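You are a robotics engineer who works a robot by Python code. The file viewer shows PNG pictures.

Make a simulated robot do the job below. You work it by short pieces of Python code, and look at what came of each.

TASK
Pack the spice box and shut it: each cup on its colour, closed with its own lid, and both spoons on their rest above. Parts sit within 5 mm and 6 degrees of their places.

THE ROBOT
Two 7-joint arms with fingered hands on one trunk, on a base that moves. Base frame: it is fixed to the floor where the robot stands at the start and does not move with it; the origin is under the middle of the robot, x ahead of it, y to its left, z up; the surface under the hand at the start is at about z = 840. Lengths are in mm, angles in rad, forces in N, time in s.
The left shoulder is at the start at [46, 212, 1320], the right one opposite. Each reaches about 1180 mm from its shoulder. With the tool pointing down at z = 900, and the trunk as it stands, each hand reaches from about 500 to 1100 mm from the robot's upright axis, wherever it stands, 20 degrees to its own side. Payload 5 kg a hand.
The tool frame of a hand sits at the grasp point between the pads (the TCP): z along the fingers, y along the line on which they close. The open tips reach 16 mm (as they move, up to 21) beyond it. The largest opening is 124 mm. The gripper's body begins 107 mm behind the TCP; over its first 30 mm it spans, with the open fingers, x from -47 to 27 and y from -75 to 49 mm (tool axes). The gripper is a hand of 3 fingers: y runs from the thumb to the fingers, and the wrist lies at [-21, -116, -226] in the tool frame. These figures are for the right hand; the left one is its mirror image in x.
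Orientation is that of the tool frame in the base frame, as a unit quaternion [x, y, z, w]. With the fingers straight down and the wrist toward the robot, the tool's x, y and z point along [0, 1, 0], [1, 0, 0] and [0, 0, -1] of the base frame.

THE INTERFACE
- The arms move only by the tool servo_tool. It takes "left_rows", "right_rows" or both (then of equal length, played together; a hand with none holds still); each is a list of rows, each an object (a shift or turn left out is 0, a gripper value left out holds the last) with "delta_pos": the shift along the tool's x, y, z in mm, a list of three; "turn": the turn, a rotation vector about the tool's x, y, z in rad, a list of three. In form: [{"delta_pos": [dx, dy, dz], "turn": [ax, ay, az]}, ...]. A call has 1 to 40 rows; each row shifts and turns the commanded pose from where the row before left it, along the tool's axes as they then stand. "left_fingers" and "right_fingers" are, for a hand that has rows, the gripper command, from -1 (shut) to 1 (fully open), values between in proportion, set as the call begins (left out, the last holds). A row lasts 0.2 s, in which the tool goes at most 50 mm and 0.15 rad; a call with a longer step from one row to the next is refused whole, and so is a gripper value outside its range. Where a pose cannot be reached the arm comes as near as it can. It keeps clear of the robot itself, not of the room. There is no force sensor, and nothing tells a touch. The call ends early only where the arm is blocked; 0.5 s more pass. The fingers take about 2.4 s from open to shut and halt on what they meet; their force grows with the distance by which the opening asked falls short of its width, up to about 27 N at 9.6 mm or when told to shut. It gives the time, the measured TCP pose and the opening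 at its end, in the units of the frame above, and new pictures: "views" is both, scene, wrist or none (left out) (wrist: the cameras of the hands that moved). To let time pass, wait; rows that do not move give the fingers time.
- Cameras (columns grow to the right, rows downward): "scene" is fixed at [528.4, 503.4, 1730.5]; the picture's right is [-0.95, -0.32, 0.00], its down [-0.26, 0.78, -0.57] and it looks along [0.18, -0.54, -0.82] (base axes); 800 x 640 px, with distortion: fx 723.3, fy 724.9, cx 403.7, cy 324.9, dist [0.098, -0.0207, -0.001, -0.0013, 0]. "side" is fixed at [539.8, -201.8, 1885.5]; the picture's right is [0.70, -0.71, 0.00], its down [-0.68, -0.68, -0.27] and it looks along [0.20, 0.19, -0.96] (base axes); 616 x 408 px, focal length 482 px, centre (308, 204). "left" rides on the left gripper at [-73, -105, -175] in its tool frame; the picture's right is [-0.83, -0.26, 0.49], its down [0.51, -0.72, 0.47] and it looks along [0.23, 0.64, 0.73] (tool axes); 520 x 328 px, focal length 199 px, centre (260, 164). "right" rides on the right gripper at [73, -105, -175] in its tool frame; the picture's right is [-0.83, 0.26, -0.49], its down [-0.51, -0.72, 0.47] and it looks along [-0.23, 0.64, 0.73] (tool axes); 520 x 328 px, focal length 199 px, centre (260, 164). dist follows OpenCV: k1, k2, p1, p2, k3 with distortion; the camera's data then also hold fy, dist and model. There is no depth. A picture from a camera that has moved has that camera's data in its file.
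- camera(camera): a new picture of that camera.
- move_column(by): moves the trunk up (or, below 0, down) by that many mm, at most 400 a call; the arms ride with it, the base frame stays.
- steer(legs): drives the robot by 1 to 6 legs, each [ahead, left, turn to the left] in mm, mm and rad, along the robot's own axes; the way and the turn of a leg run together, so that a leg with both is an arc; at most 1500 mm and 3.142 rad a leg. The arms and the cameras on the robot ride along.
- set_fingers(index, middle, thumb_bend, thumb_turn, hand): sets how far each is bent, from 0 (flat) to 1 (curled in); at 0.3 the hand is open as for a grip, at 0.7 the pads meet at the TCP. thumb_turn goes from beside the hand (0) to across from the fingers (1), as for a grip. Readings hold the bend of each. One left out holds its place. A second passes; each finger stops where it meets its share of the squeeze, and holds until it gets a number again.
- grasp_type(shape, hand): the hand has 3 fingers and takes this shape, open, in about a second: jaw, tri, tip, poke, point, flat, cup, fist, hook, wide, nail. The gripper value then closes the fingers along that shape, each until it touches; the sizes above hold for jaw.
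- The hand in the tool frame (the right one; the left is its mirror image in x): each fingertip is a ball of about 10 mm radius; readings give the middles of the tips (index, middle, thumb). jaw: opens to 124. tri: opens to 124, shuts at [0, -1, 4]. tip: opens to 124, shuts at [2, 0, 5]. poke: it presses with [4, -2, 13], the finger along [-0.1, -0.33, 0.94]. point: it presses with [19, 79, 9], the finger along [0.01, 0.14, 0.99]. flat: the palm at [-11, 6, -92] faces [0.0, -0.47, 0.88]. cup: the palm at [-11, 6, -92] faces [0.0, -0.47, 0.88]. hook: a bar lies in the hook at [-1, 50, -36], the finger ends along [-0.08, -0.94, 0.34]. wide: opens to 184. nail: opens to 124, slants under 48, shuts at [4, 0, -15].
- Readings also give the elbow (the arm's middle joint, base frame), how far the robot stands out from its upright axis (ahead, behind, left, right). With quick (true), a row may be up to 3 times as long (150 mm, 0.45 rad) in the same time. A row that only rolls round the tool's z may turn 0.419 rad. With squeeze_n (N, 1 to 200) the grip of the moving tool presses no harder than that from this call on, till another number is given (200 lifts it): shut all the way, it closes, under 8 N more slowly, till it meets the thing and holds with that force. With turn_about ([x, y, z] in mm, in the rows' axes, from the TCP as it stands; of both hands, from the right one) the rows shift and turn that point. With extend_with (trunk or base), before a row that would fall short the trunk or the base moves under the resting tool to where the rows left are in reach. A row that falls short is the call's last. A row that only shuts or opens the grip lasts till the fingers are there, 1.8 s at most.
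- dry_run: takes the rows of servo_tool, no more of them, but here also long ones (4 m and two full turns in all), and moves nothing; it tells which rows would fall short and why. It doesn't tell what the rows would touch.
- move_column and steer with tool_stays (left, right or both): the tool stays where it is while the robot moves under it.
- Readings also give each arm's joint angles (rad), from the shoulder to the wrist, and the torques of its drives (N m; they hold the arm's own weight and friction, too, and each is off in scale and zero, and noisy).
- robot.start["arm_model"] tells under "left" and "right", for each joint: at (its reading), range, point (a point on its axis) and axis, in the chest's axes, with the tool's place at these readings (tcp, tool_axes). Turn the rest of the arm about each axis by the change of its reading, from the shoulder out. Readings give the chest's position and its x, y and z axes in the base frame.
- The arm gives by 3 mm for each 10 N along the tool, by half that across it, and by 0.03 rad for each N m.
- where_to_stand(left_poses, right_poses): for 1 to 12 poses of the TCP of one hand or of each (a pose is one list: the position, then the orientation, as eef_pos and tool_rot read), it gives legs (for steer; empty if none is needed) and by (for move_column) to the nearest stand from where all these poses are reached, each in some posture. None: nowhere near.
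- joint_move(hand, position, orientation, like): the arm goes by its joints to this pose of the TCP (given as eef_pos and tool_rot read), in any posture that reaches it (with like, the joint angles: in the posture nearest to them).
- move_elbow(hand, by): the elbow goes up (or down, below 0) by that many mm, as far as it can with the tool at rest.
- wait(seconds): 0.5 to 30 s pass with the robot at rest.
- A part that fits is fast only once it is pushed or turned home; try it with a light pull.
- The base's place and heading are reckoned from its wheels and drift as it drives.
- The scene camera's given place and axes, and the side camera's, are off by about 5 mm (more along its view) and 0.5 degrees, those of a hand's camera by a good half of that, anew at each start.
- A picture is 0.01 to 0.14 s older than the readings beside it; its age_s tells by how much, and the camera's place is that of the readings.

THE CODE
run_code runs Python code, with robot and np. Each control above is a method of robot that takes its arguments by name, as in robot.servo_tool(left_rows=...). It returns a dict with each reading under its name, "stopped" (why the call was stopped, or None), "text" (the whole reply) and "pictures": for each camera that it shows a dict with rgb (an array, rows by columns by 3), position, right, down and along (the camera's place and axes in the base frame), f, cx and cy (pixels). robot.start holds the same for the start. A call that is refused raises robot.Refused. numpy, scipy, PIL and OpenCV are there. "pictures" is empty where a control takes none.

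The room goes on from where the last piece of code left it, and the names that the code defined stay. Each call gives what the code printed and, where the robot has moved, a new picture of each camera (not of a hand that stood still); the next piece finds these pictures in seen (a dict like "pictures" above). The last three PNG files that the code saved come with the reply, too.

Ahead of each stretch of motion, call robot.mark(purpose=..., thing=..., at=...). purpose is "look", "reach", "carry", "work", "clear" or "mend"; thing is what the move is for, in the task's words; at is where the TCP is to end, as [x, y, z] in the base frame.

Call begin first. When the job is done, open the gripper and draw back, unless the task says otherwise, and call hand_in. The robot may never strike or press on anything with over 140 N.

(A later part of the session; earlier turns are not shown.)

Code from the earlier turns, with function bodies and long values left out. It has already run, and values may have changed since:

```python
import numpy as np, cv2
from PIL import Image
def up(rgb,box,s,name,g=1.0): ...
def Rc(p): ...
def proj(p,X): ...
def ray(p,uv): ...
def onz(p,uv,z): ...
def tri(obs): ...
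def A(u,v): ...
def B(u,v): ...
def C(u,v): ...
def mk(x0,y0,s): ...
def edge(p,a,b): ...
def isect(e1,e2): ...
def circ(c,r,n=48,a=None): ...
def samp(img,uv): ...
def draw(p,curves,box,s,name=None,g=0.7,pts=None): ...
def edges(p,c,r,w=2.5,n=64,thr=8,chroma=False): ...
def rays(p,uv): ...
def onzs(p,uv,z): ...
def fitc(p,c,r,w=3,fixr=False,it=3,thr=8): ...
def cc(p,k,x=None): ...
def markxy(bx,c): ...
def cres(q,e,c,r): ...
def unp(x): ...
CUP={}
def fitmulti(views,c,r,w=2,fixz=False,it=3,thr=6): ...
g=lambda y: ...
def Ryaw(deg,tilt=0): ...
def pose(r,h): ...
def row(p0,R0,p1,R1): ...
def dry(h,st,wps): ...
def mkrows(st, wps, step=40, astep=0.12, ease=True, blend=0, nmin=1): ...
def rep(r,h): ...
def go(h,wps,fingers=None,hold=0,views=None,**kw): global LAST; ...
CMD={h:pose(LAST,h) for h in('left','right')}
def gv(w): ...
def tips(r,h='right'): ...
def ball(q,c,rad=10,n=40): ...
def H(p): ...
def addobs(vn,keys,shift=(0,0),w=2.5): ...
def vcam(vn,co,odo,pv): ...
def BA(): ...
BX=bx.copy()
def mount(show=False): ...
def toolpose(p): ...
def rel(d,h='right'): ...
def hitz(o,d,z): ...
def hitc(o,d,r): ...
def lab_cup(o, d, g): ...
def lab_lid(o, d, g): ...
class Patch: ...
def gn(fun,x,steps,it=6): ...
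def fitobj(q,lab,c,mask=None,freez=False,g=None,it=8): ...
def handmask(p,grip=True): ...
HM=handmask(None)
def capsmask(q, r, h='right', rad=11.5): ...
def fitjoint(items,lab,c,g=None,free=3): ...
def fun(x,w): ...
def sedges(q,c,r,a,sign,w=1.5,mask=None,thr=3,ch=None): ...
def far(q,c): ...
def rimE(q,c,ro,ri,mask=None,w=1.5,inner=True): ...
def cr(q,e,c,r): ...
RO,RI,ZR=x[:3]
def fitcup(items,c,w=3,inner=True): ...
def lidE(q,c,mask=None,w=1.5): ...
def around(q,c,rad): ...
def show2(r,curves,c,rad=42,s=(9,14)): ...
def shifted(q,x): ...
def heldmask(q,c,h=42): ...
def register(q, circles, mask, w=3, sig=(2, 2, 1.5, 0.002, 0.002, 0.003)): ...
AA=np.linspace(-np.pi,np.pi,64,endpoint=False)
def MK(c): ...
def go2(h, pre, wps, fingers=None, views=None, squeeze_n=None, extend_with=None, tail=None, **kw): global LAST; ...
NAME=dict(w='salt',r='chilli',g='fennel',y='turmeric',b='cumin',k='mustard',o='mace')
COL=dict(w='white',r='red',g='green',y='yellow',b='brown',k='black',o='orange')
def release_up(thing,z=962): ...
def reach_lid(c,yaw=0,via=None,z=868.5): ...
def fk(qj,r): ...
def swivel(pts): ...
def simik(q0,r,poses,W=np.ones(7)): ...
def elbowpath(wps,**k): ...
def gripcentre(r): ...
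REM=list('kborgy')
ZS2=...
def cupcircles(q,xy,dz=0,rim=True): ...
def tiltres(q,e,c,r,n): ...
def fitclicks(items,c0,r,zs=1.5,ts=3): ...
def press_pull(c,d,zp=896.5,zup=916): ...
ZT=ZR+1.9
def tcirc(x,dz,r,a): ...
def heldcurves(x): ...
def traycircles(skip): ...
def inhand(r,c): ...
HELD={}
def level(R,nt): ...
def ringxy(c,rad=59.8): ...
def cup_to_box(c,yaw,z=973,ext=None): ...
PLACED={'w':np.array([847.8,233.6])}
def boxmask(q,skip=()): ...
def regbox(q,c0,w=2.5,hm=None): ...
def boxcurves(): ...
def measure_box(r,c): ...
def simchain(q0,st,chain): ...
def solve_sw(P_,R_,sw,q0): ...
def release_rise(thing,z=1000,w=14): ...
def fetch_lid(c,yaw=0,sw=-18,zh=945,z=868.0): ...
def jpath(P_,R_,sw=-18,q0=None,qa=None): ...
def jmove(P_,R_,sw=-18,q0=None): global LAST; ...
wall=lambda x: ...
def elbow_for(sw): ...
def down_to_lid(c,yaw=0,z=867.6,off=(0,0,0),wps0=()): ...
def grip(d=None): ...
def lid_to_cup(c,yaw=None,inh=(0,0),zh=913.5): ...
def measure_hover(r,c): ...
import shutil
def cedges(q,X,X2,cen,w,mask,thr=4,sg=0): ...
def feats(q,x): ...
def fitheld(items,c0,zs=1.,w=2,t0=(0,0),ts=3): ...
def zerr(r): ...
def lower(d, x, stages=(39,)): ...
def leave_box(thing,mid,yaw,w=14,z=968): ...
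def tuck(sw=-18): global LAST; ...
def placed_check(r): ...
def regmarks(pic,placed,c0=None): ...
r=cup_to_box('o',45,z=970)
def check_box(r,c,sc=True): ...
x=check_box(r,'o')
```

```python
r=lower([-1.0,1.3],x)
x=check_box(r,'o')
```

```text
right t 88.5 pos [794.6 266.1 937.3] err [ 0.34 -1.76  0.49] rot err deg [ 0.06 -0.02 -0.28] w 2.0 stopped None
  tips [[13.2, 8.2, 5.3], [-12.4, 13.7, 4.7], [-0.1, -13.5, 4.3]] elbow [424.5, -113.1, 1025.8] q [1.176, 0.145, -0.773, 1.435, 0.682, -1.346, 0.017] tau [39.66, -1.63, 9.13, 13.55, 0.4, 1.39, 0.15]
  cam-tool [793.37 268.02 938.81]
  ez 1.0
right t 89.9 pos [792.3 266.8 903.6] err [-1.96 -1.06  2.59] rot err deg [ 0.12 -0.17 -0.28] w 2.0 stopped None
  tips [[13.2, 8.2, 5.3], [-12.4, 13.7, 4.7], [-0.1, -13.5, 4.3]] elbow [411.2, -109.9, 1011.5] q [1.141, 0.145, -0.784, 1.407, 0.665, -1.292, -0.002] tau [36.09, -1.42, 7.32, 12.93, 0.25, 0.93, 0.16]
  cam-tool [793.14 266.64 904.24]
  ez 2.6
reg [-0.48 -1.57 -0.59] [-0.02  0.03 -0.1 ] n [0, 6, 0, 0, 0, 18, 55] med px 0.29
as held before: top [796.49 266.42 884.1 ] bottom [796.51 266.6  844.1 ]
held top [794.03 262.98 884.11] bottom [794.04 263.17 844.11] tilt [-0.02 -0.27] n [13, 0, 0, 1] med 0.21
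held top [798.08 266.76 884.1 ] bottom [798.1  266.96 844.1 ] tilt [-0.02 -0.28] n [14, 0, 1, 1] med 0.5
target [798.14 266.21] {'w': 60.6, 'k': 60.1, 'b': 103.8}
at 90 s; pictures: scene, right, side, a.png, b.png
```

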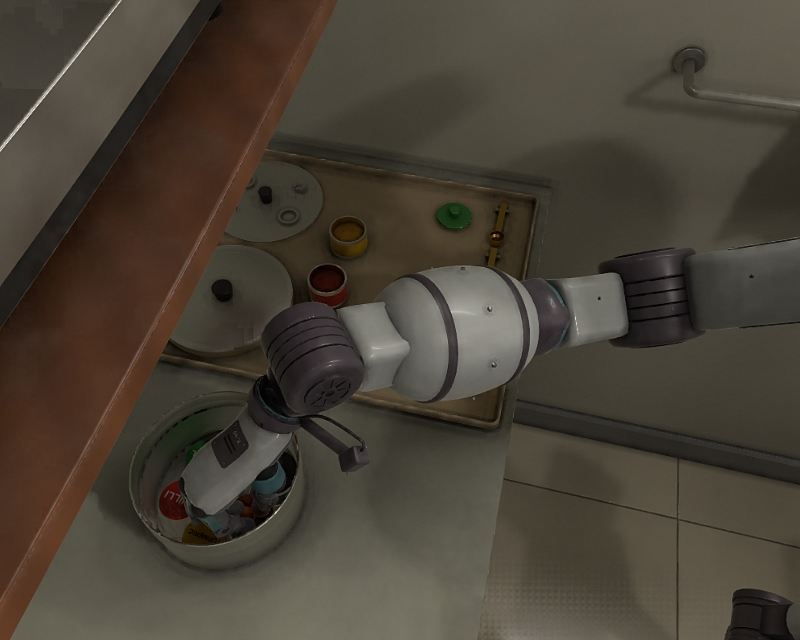

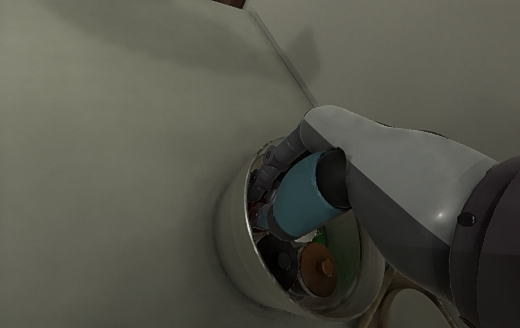

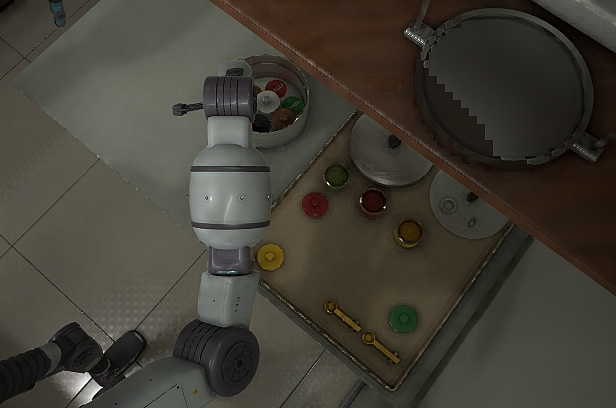

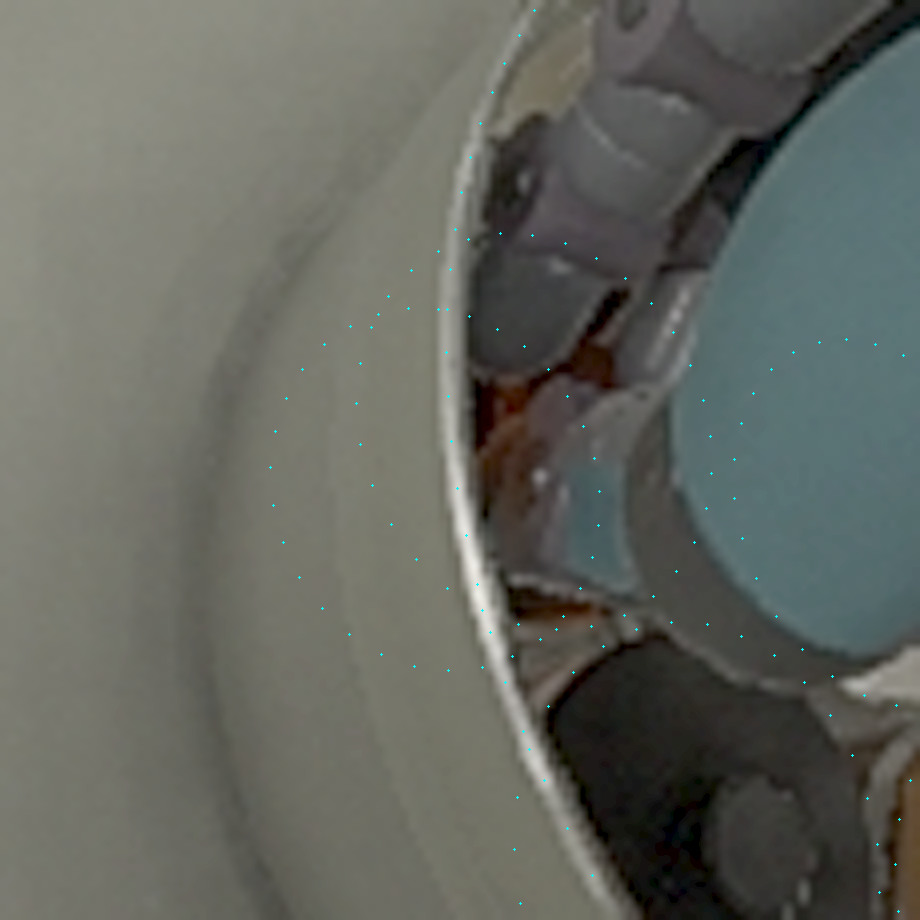

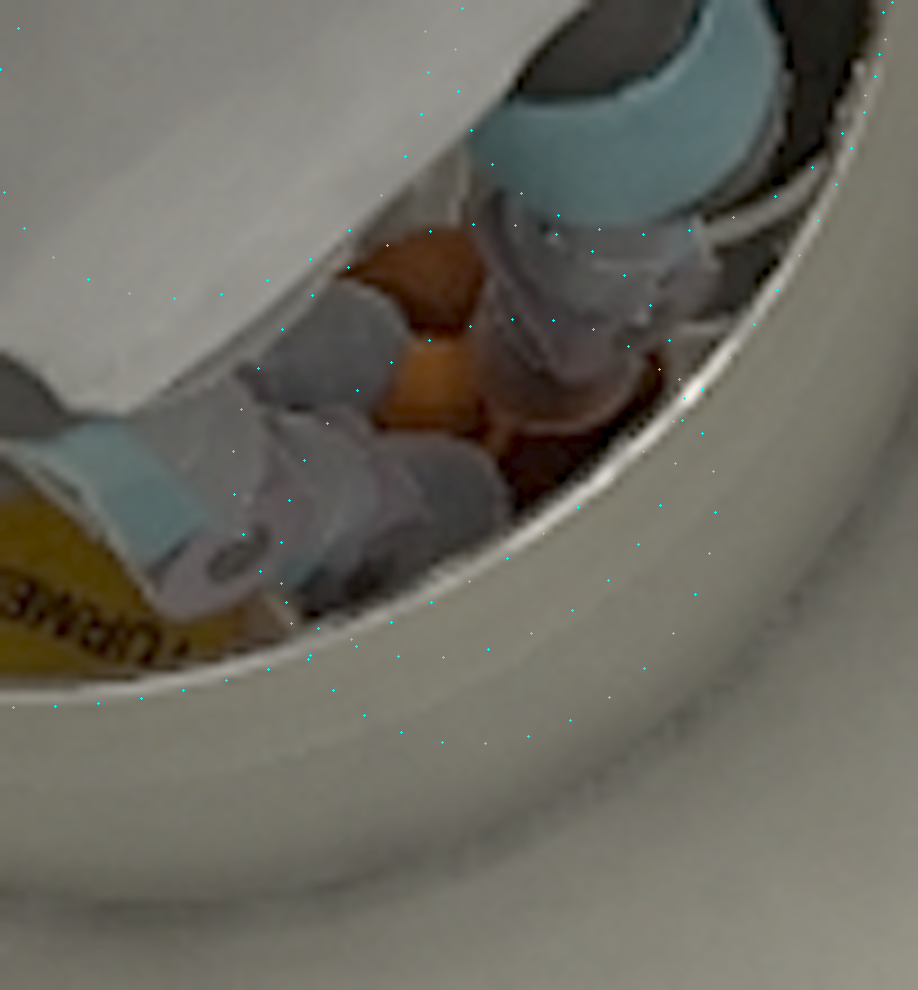

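```python
PLACED['o']=np.array([797.6,266.2]);REM.remove('o')
r=leave_box('mace cup',[750,-30,955],-10)
if r and not r['stopped']:
    RL=r;robot.mark(purpose='reach',thing='green lid',at=[713.5,-313.5,868]);tuck(-14)
    r=down_to_lid('g',yaw=-15,z=866.3,off=np.array([2,.8,0]))
    if r: placed_check(r)
```

```text
elbow most right [ 316.75 -268.66  980.01] end [ 316.75 -268.66  980.01] q [ 0.92  0.48 -0.53  1.88  0.3  -1.64  0.73]
right t 94.7 pos [746.3 -29.7 955.2] err [-3.7  0.3  0.2] rot err deg [ 0.06 -0.25 -0.14] w 14.6 stopped None
  tips [[12.6, 18.1, 5.1], [-12.5, 17.4, 3.5], [0.3, -17.9, 4.1]] elbow [316.8, -270.8, 977.0] q [0.92, 0.48, -0.527, 1.888, 0.298, -1.646, 0.74] tau [32.02, 8.32, 9.06, 11.41, -0.86, 1.01, 0.17]
  cam-tool [746.32 -29.03 955.95]
swivel now -39 to [ 291.28 -135.58  912.79] q [ 0.79  0.16 -0.21  1.89  0.02 -1.7   0.38]
right t 96.0 pos [747.4 -30.6 956.8] err [-2.6 -0.6  1.8] rot err deg [ 0.06 -0.25 -0.14] w 14.6 stopped None
  tips [[12.6, 18.1, 5.1], [-12.5, 17.4, 3.5], [0.3, -17.9, 4.1]] elbow [296.7, -143.1, 916.4] q [0.798, 0.185, -0.225, 1.887, 0.04, -1.705, 0.4] tau [29.58, 3.89, 2.92, 13.51, -0.31, 1.3, 0.3]
swivel -15.60530927645962
elbow most right [ 213.79 -278.41  923.3 ] end [ 201.56 -272.44  915.26] q [ 0.61  0.44  0.14  1.78  0.31 -1.47  0.19]
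right t 99.6 pos [ 712.7 -314.8  867.9] err [-3.13 -1.95  1.6 ] rot err deg [ 0.14 -0.18 -0.21] w 21.0 stopped None
  tips [[12.4, 21.2, 5.7], [-12.2, 19.7, 4.8], [0.6, -21.6, 3.7]] elbow [188.9, -292.7, 921.1] q [0.579, 0.489, 0.093, 1.765, 0.337, -1.412, 0.25] tau [20.82, 16.13, 5.02, 11.72, 0.21, 0.52, 0.04]
  cam-tool [ 712.68 -314.16  868.22]
w [850.56 232.99 884.48] off mark [ 2.22 -0.73] 4.2
k [794.31 206.44 884.48] off mark [-0.5  0.1] 3.7
b [845.81 173.91 884.48] off mark [0.52 0.25] 3.4
o [797.48 267.12 884.48] off mark [-0.39  0.73] 4.2
at 100 s; pictures: scene, right, side, a.png, b.png, c.png
```

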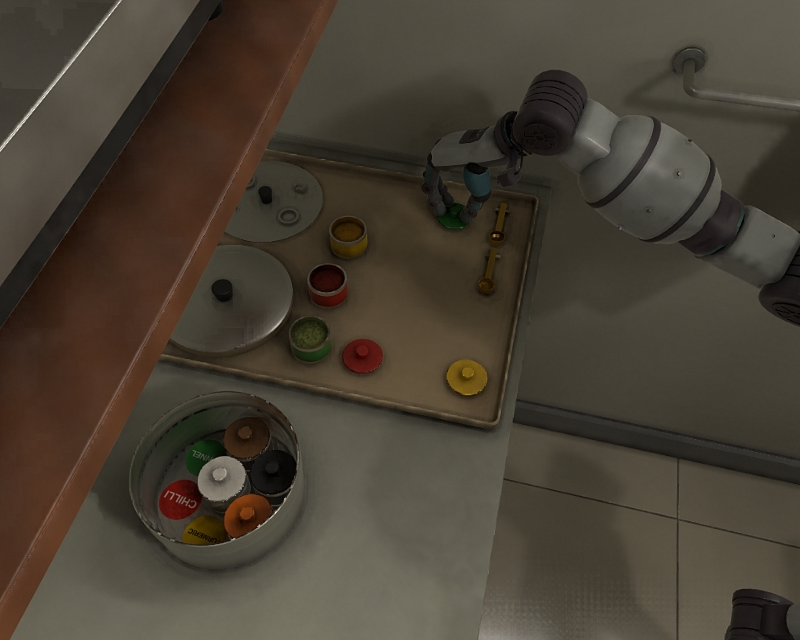

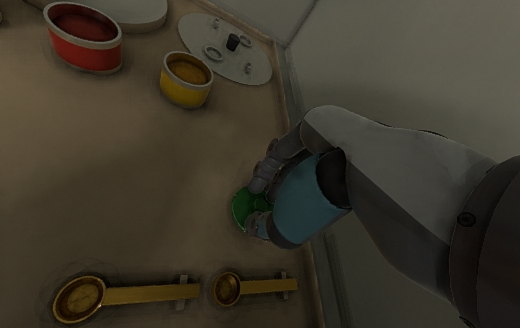

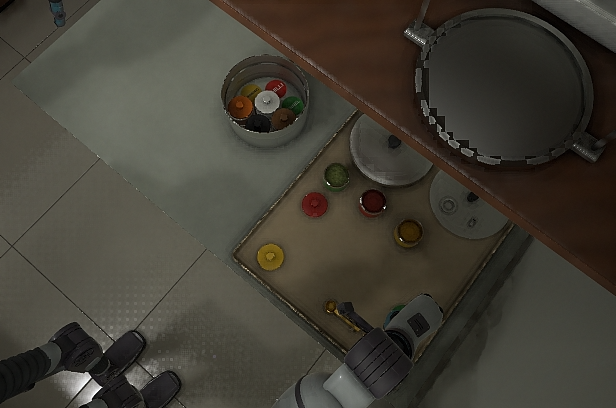

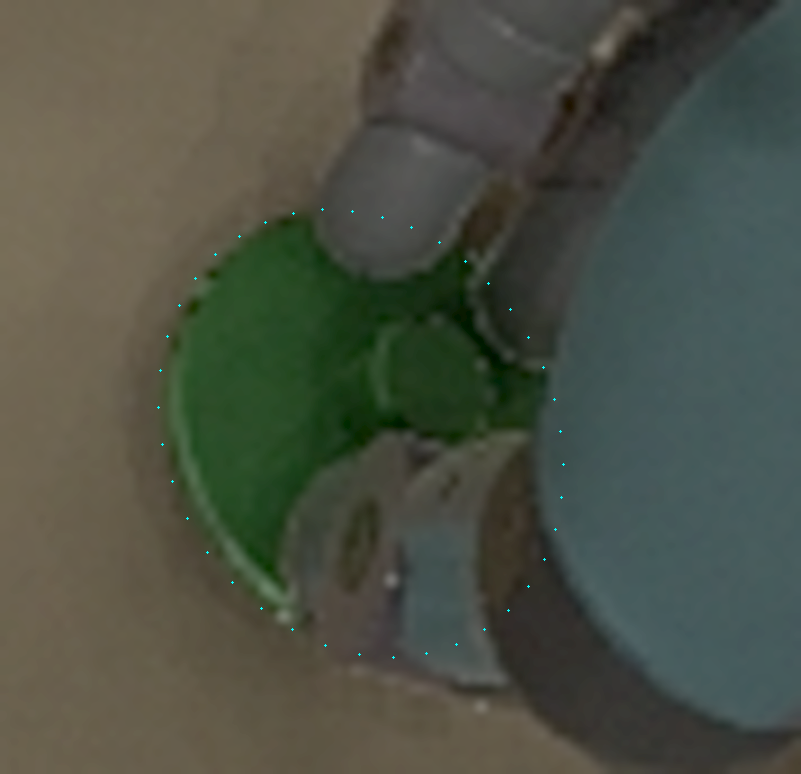

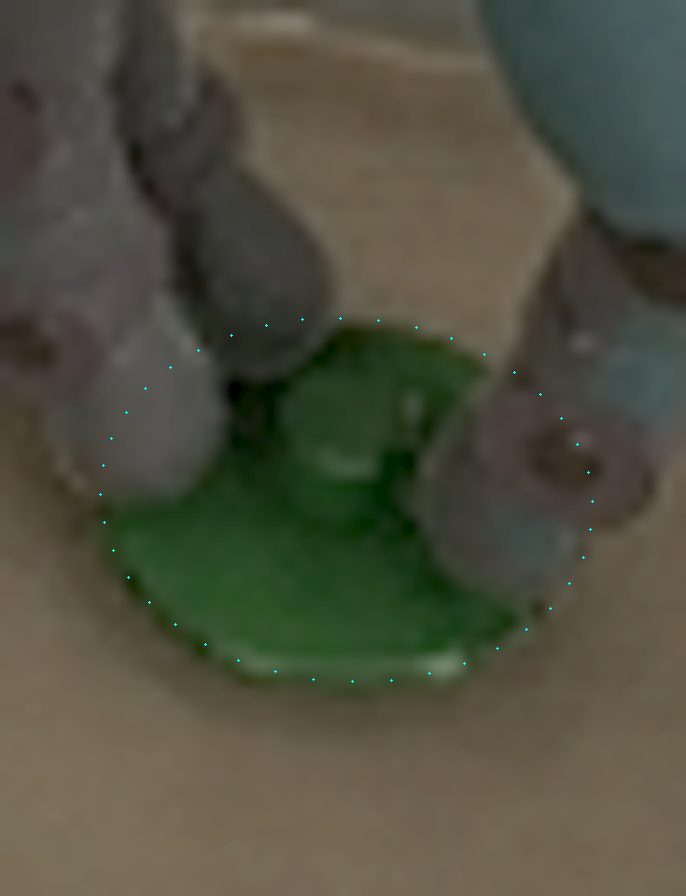

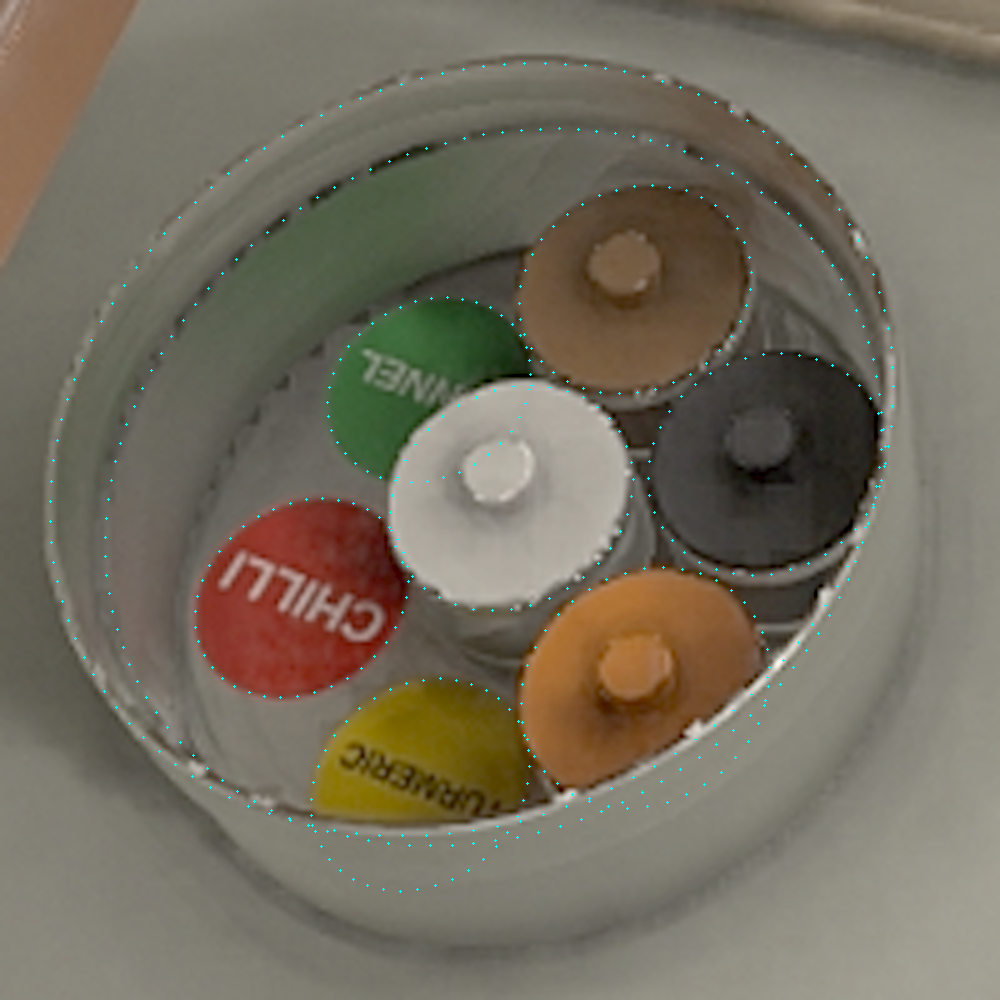

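```python
RG=r;PLACED['o']=np.array([797.5,266.9]);PLACED['w']=np.array([849.8,233.6])
r=grip([.7,-.3,.3]);print(gripcentre(r))
OFF=np.array([2.2,1.0,0])
if r['right_width']<10 and gripcentre(r)[1]>13.5:
    r=lid_to_cup('g',10,inh=gripcentre(r)[0]*[1,.5]+[0,1]);print(gripcentre(r));d=measure_hover(r,'g')
```

```text
right t 100.7 pos [ 714.9 -314.2  868. ] err [-1.63 -1.05  1.4 ] rot err deg [ 0.18  0.14 -0.11] w 7.0 stopped None
  tips [[13.1, 10.3, 5.3], [-12.1, 14.1, 5.4], [0.0, -14.1, 3.3]] elbow [188.3, -294.9, 923.2] q [0.583, 0.489, 0.091, 1.761, 0.337, -1.415, 0.25] tau [21.76, 15.48, 5.01, 12.18, -0.1, 1.08, 0.12]
(array([-1.01,  2.16]), np.float64(16.292483728184465))
elbow most right [ 206.84 -300.17  934.09] end [ 341.71 -161.92  954.74] q [ 0.93  0.23 -0.31  1.56  0.31 -1.44  0.15]
right t 104.3 pos [836.6  -1.2 913.7] err [ 0.24 -1.26  0.2 ] rot err deg [-0.16 -0.01 -0.43] w 5.1 stopped None
  tips [[13.5, 9.7, 5.3], [-12.2, 13.1, 4.0], [-0.2, -13.6, 3.7]] elbow [339.9, -162.3, 954.4] q [0.932, 0.229, -0.309, 1.567, 0.304, -1.44, 0.154] tau [36.46, 4.6, 4.74, 15.92, 0.07, 1.27, 0.14]
  cam-tool [835.77  -1.13 914.12]
(array([-0.56,  2.29]), np.float64(15.890771833373886))
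reg [ 0.57 -0.64  0.1 ] [-0.01 -0.05  0.03] n [31, 40, 64, 39, 0, 64] med px 0.11
tool+19 [836.34  -1.79 895.22] cup [836.38  -1.58 881.98]
hand (array([841.64,  -1.76, 895.22]), [26, 2], 0.12) 
scene (array([841.43,  -1.34, 895.22]), [33, 2], 0.14) 
joint (array([841.57,  -1.6 , 895.22]), [26, 2, 34, 2], 0.2)
suggest [-5.18  0.02]
at 104 s; pictures: scene, right, side, a.png, b.png
```

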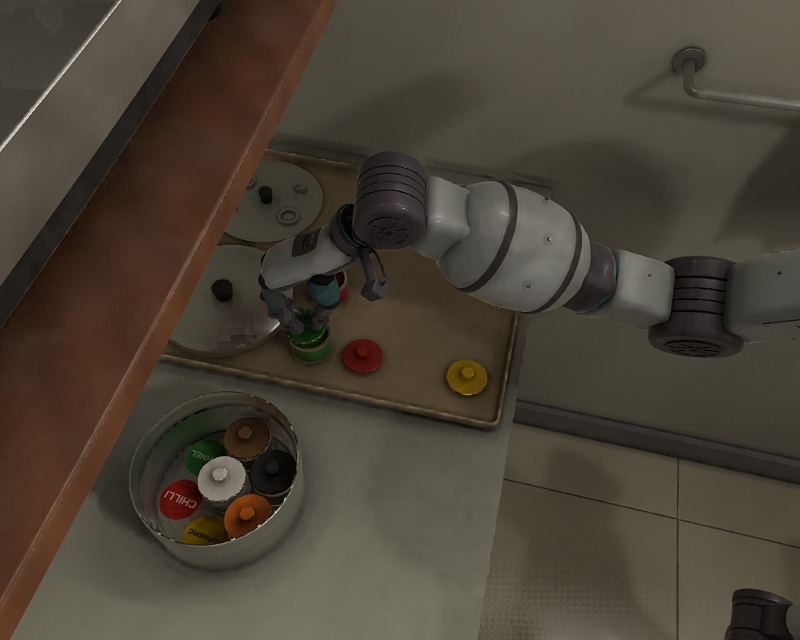

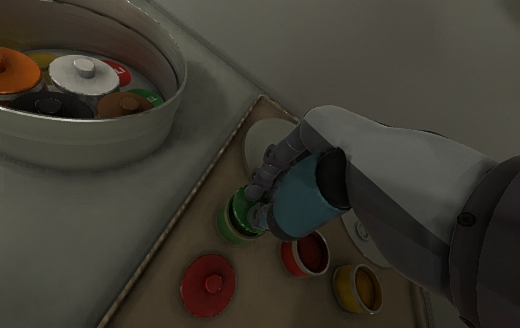

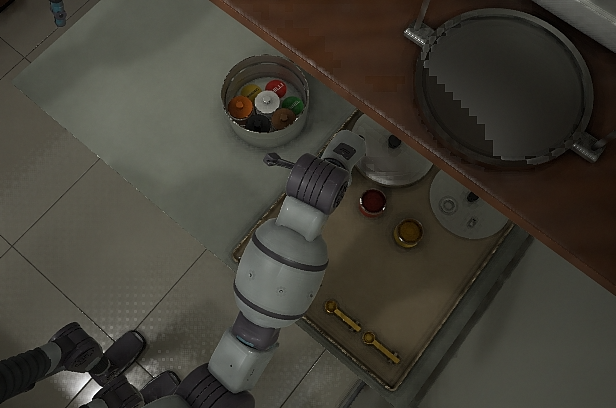

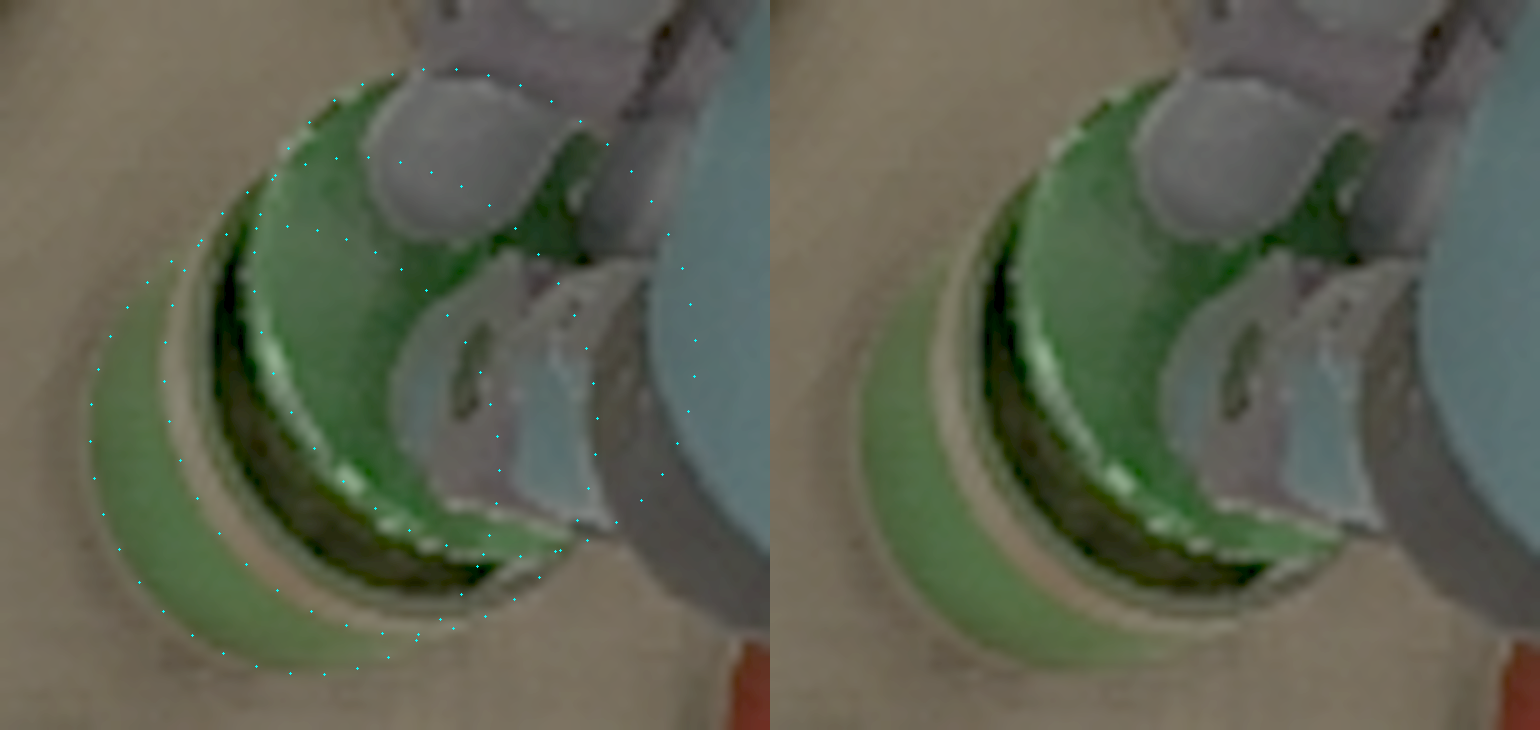

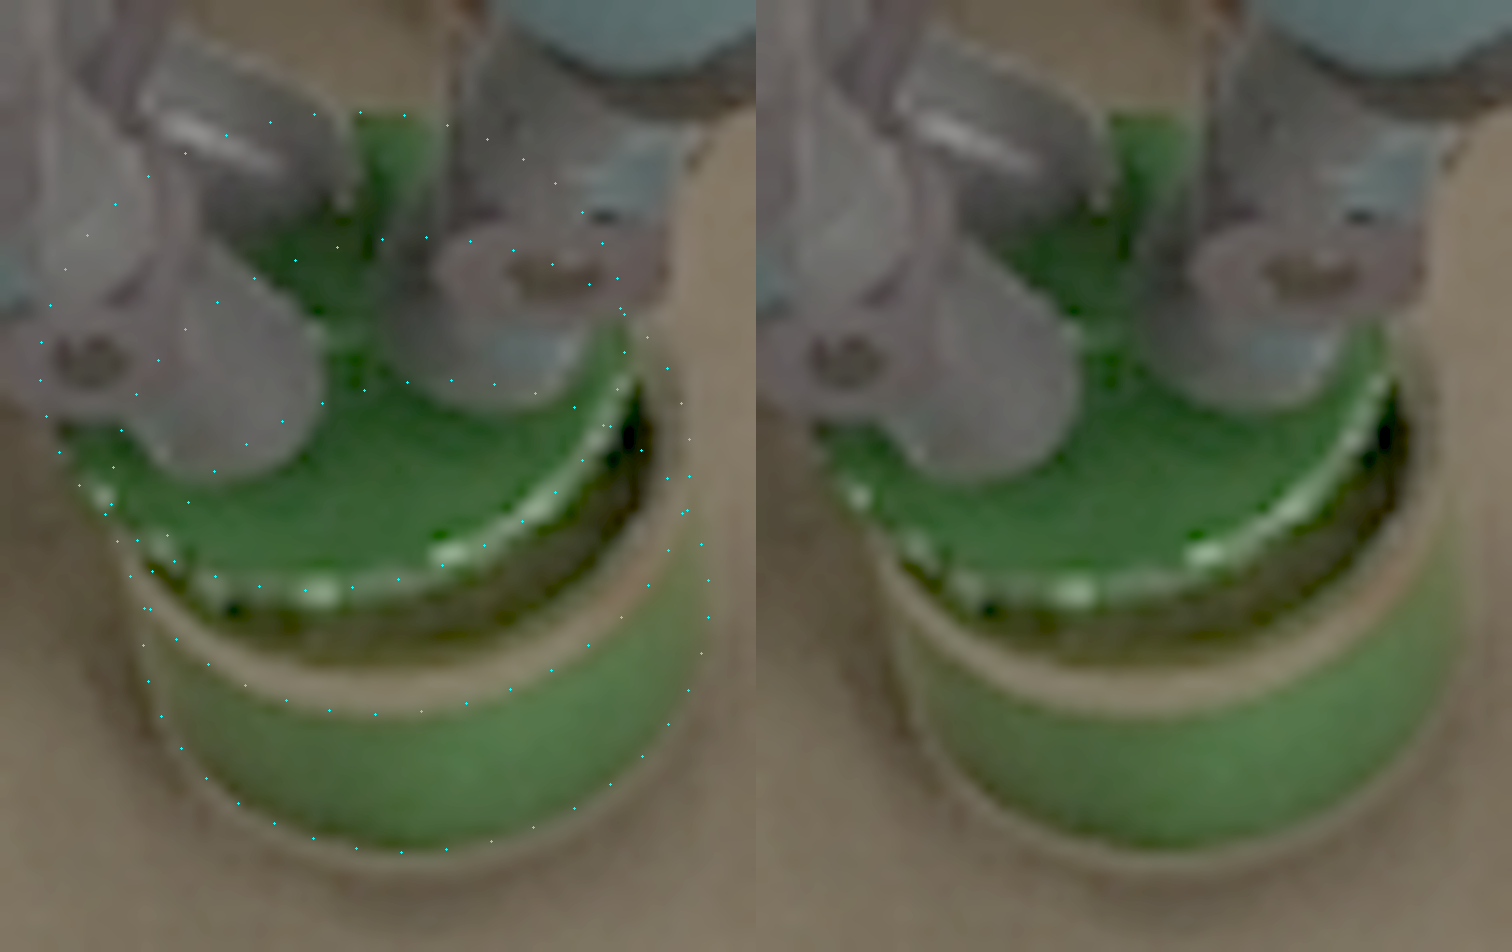

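```python
def press_pull(c,d,zp=895.5,zup=914):
    p,R=CMD['right'];t=p+np.r_[d,0]
    robot.mark(purpose='work',thing='press the '+COL[c]+' lid home on the '+NAME[c]+' cup',at=[t[0],t[1],903])
    r=go2('right',0,[([t[0],t[1],p[2]-1.5],R)],step=4,ease=False,tail=[([([t[0],t[1],zp],R)],dict(step=4.5,ease=False))],views='both')
    Vp=r['pictures']
    r=go2('right',0,[([t[0],t[1],zup],R)],step=6.5,ease=False,views='both')
    b=around(cc(Vp['scene'],'scene'),CUP[c],38)
    Image.fromarray(np.hstack([draw(cc(V['scene'],'scene'),[],b,11,g=.5) for V in(Vp,r['pictures'])])).save('c.png')
    return r
r=press_pull('g',[-5.0,0])
x=inhand(r,'g')
```

```text
right t 105.7 pos [830.1  -1.  903.5] err [-1.26 -1.06  8.  ] rot err deg [ 0.1  -0.24 -0.59] w 5.2 stopped None
  tips [[13.5, 9.7, 5.3], [-12.2, 13.1, 4.0], [-0.2, -13.6, 3.7]] elbow [334.9, -163.5, 947.9] q [0.908, 0.232, -0.307, 1.578, 0.3, -1.421, 0.155] tau [26.07, 5.93, 3.68, 7.44, -0.01, -0.01, -0.05]
  cam-tool [828.23  -1.4  903.04]
right t 106.7 pos [829.2  -1.9 914.6] err [-2.16 -1.96  0.6 ] rot err deg [-0.07 -0.09 -0.59] w 5.3 stopped None
  tips [[13.5, 9.7, 5.3], [-12.2, 13.1, 4.0], [-0.2, -13.6, 3.7]] elbow [337.7, -164.7, 952.1] q [0.918, 0.234, -0.305, 1.593, 0.304, -1.449, 0.159] tau [35.92, 4.5, 5.43, 15.23, 0.2, 1.37, 0.19]
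  cam-tool [827.68  -1.83 915.72]
reg [ 0.84 -0.61 -0.12] [-0.02 -0.06  0.07] n [62, 34, 0, 64] med px 0.15
held top [833.5   -1.84 897.  ] bottom [833.87  -2.41 857.01] tilt [-0.53  0.82] n [34, 40, 25, 2] med 0.13
held top [835.66  -1.94 896.87] bottom [833.05  -2.86 856.97] tilt [3.74 1.32] n [11, 39, 25, 0] med 0.22
held top [834.04  -2.6  895.8 ] bottom [834.67  -3.03 855.8 ] tilt [-0.9   0.61] n [27, 40, 23, 2, 36, 40, 25, 2] med 0.14
middle in tool [-1.31  5.62 39.81] axis in tool [ 0.72 -0.68]
at 107 s; pictures: scene, right, side, c.png, a.png, b.png
```

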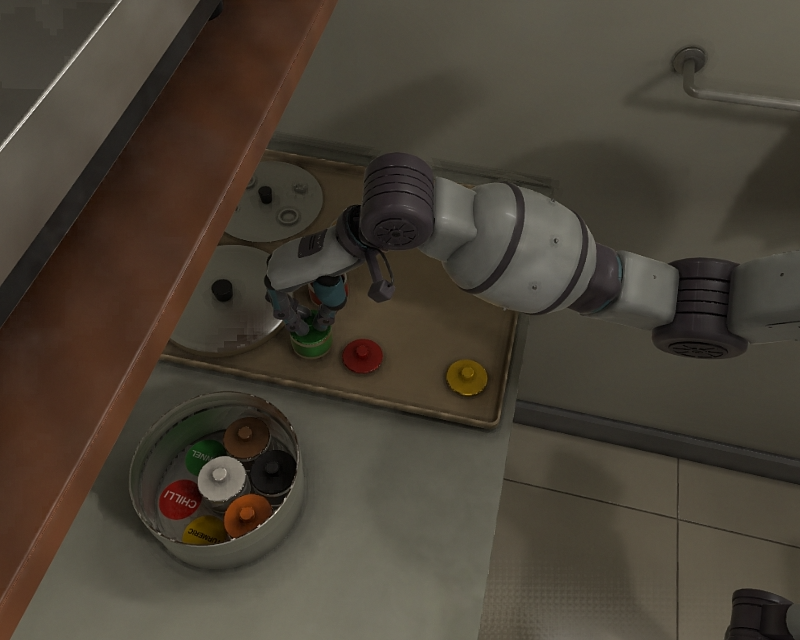

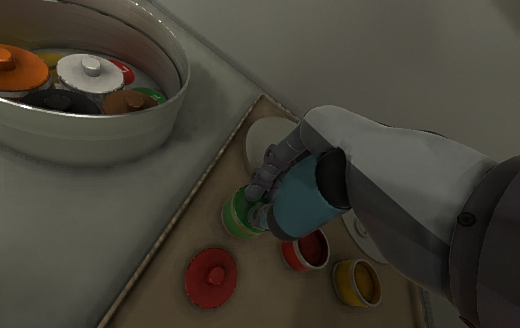

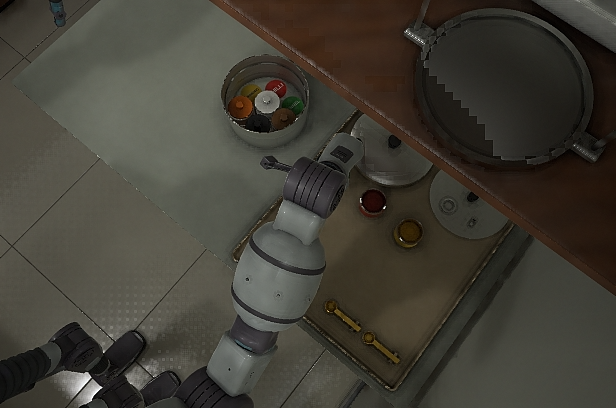

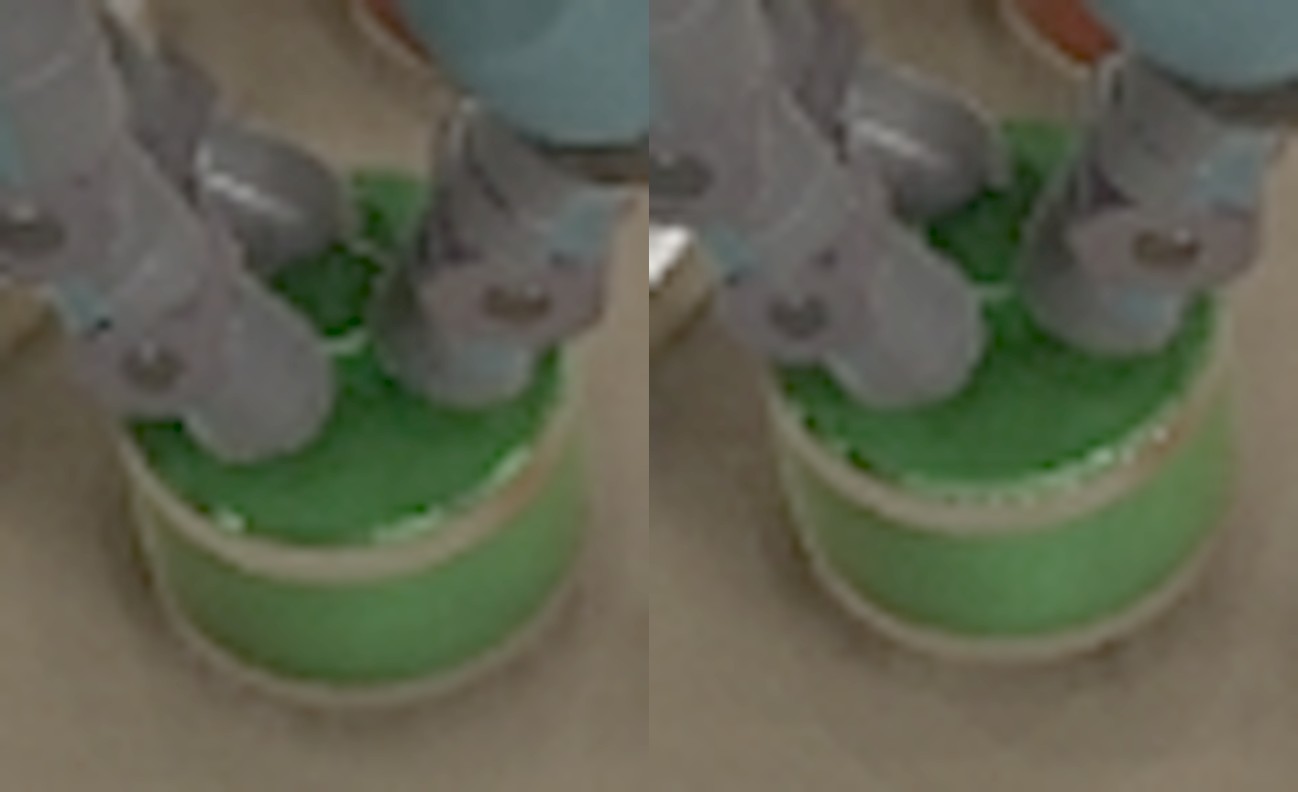

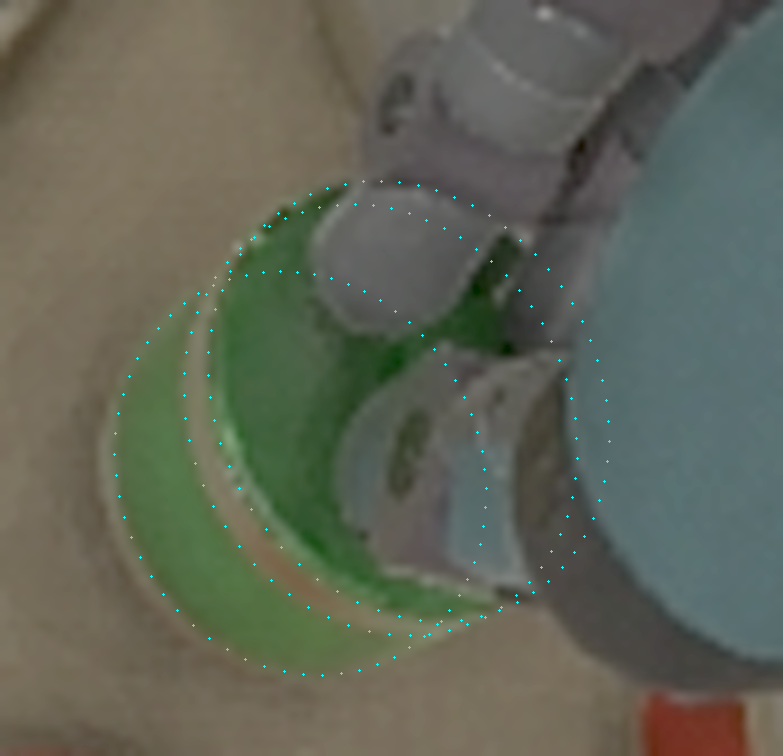

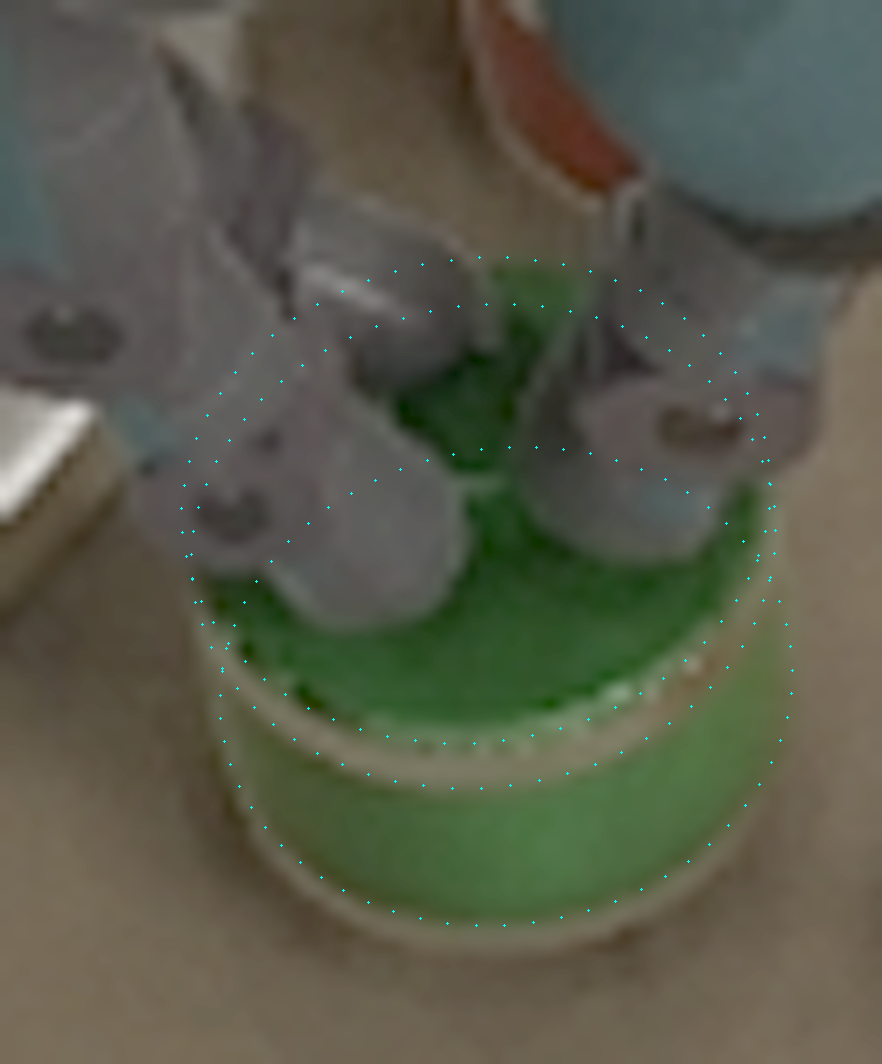

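```python
def ringxy(c,rad=60.4): return markxy([BX[0],BX[1],BX[2],rad],c)
OFFB=np.array([1.2,1.5,0])
r=cup_to_box('g',69,z=970)
if r: x=check_box(r,'g')
```

```text
elbow most right [ 357.55 -168.06  970.3 ] end [ 471.52  -55.44 1098.34] q [ 1.35  0.01 -0.45  0.92  0.88 -1.44 -0.8 ]
right t 109.9 pos [900.3 196.8 970.1] err [ 2.51 -1.02  0.1 ] rot err deg [-0.07  0.11 -0.2 ] w 5.3 stopped None
  tips [[13.5, 9.7, 5.3], [-12.2, 13.1, 4.0], [-0.1, -11.5, 2.3]] elbow [476.5, -70.4, 1105.5] q [1.37, 0.051, -0.541, 0.92, 0.962, -1.405, -0.764] tau [45.54, -0.6, 6.17, 15.69, 1.28, 0.86, 0.15]
  cam-tool [898.31 196.32 970.8 ]
reg [ 1.16 -2.13 -0.93] [ 0.01 -0.08 -0.14] n [19, 12, 24, 63, 56, 57, 62] med px 0.28
as held before: top [902.38 198.2  949.97] bottom [902.23 198.2  909.97]
held top [902.62 198.3  949.97] bottom [902.42 198.28 909.97] tilt [0.28 0.03] n [26, 37, 22, 2] med 0.11
held top [903.73 197.7  949.96] bottom [903.53 197.76 909.96] tilt [ 0.28 -0.09] n [29, 38, 25, 4] med 0.18
target [899.05 200.9 ] {'w': 59.1, 'k': 104.8, 'b': 59.7, 'o': 121.1}
at 110 s; pictures: scene, right, side, a.png, b.png
```

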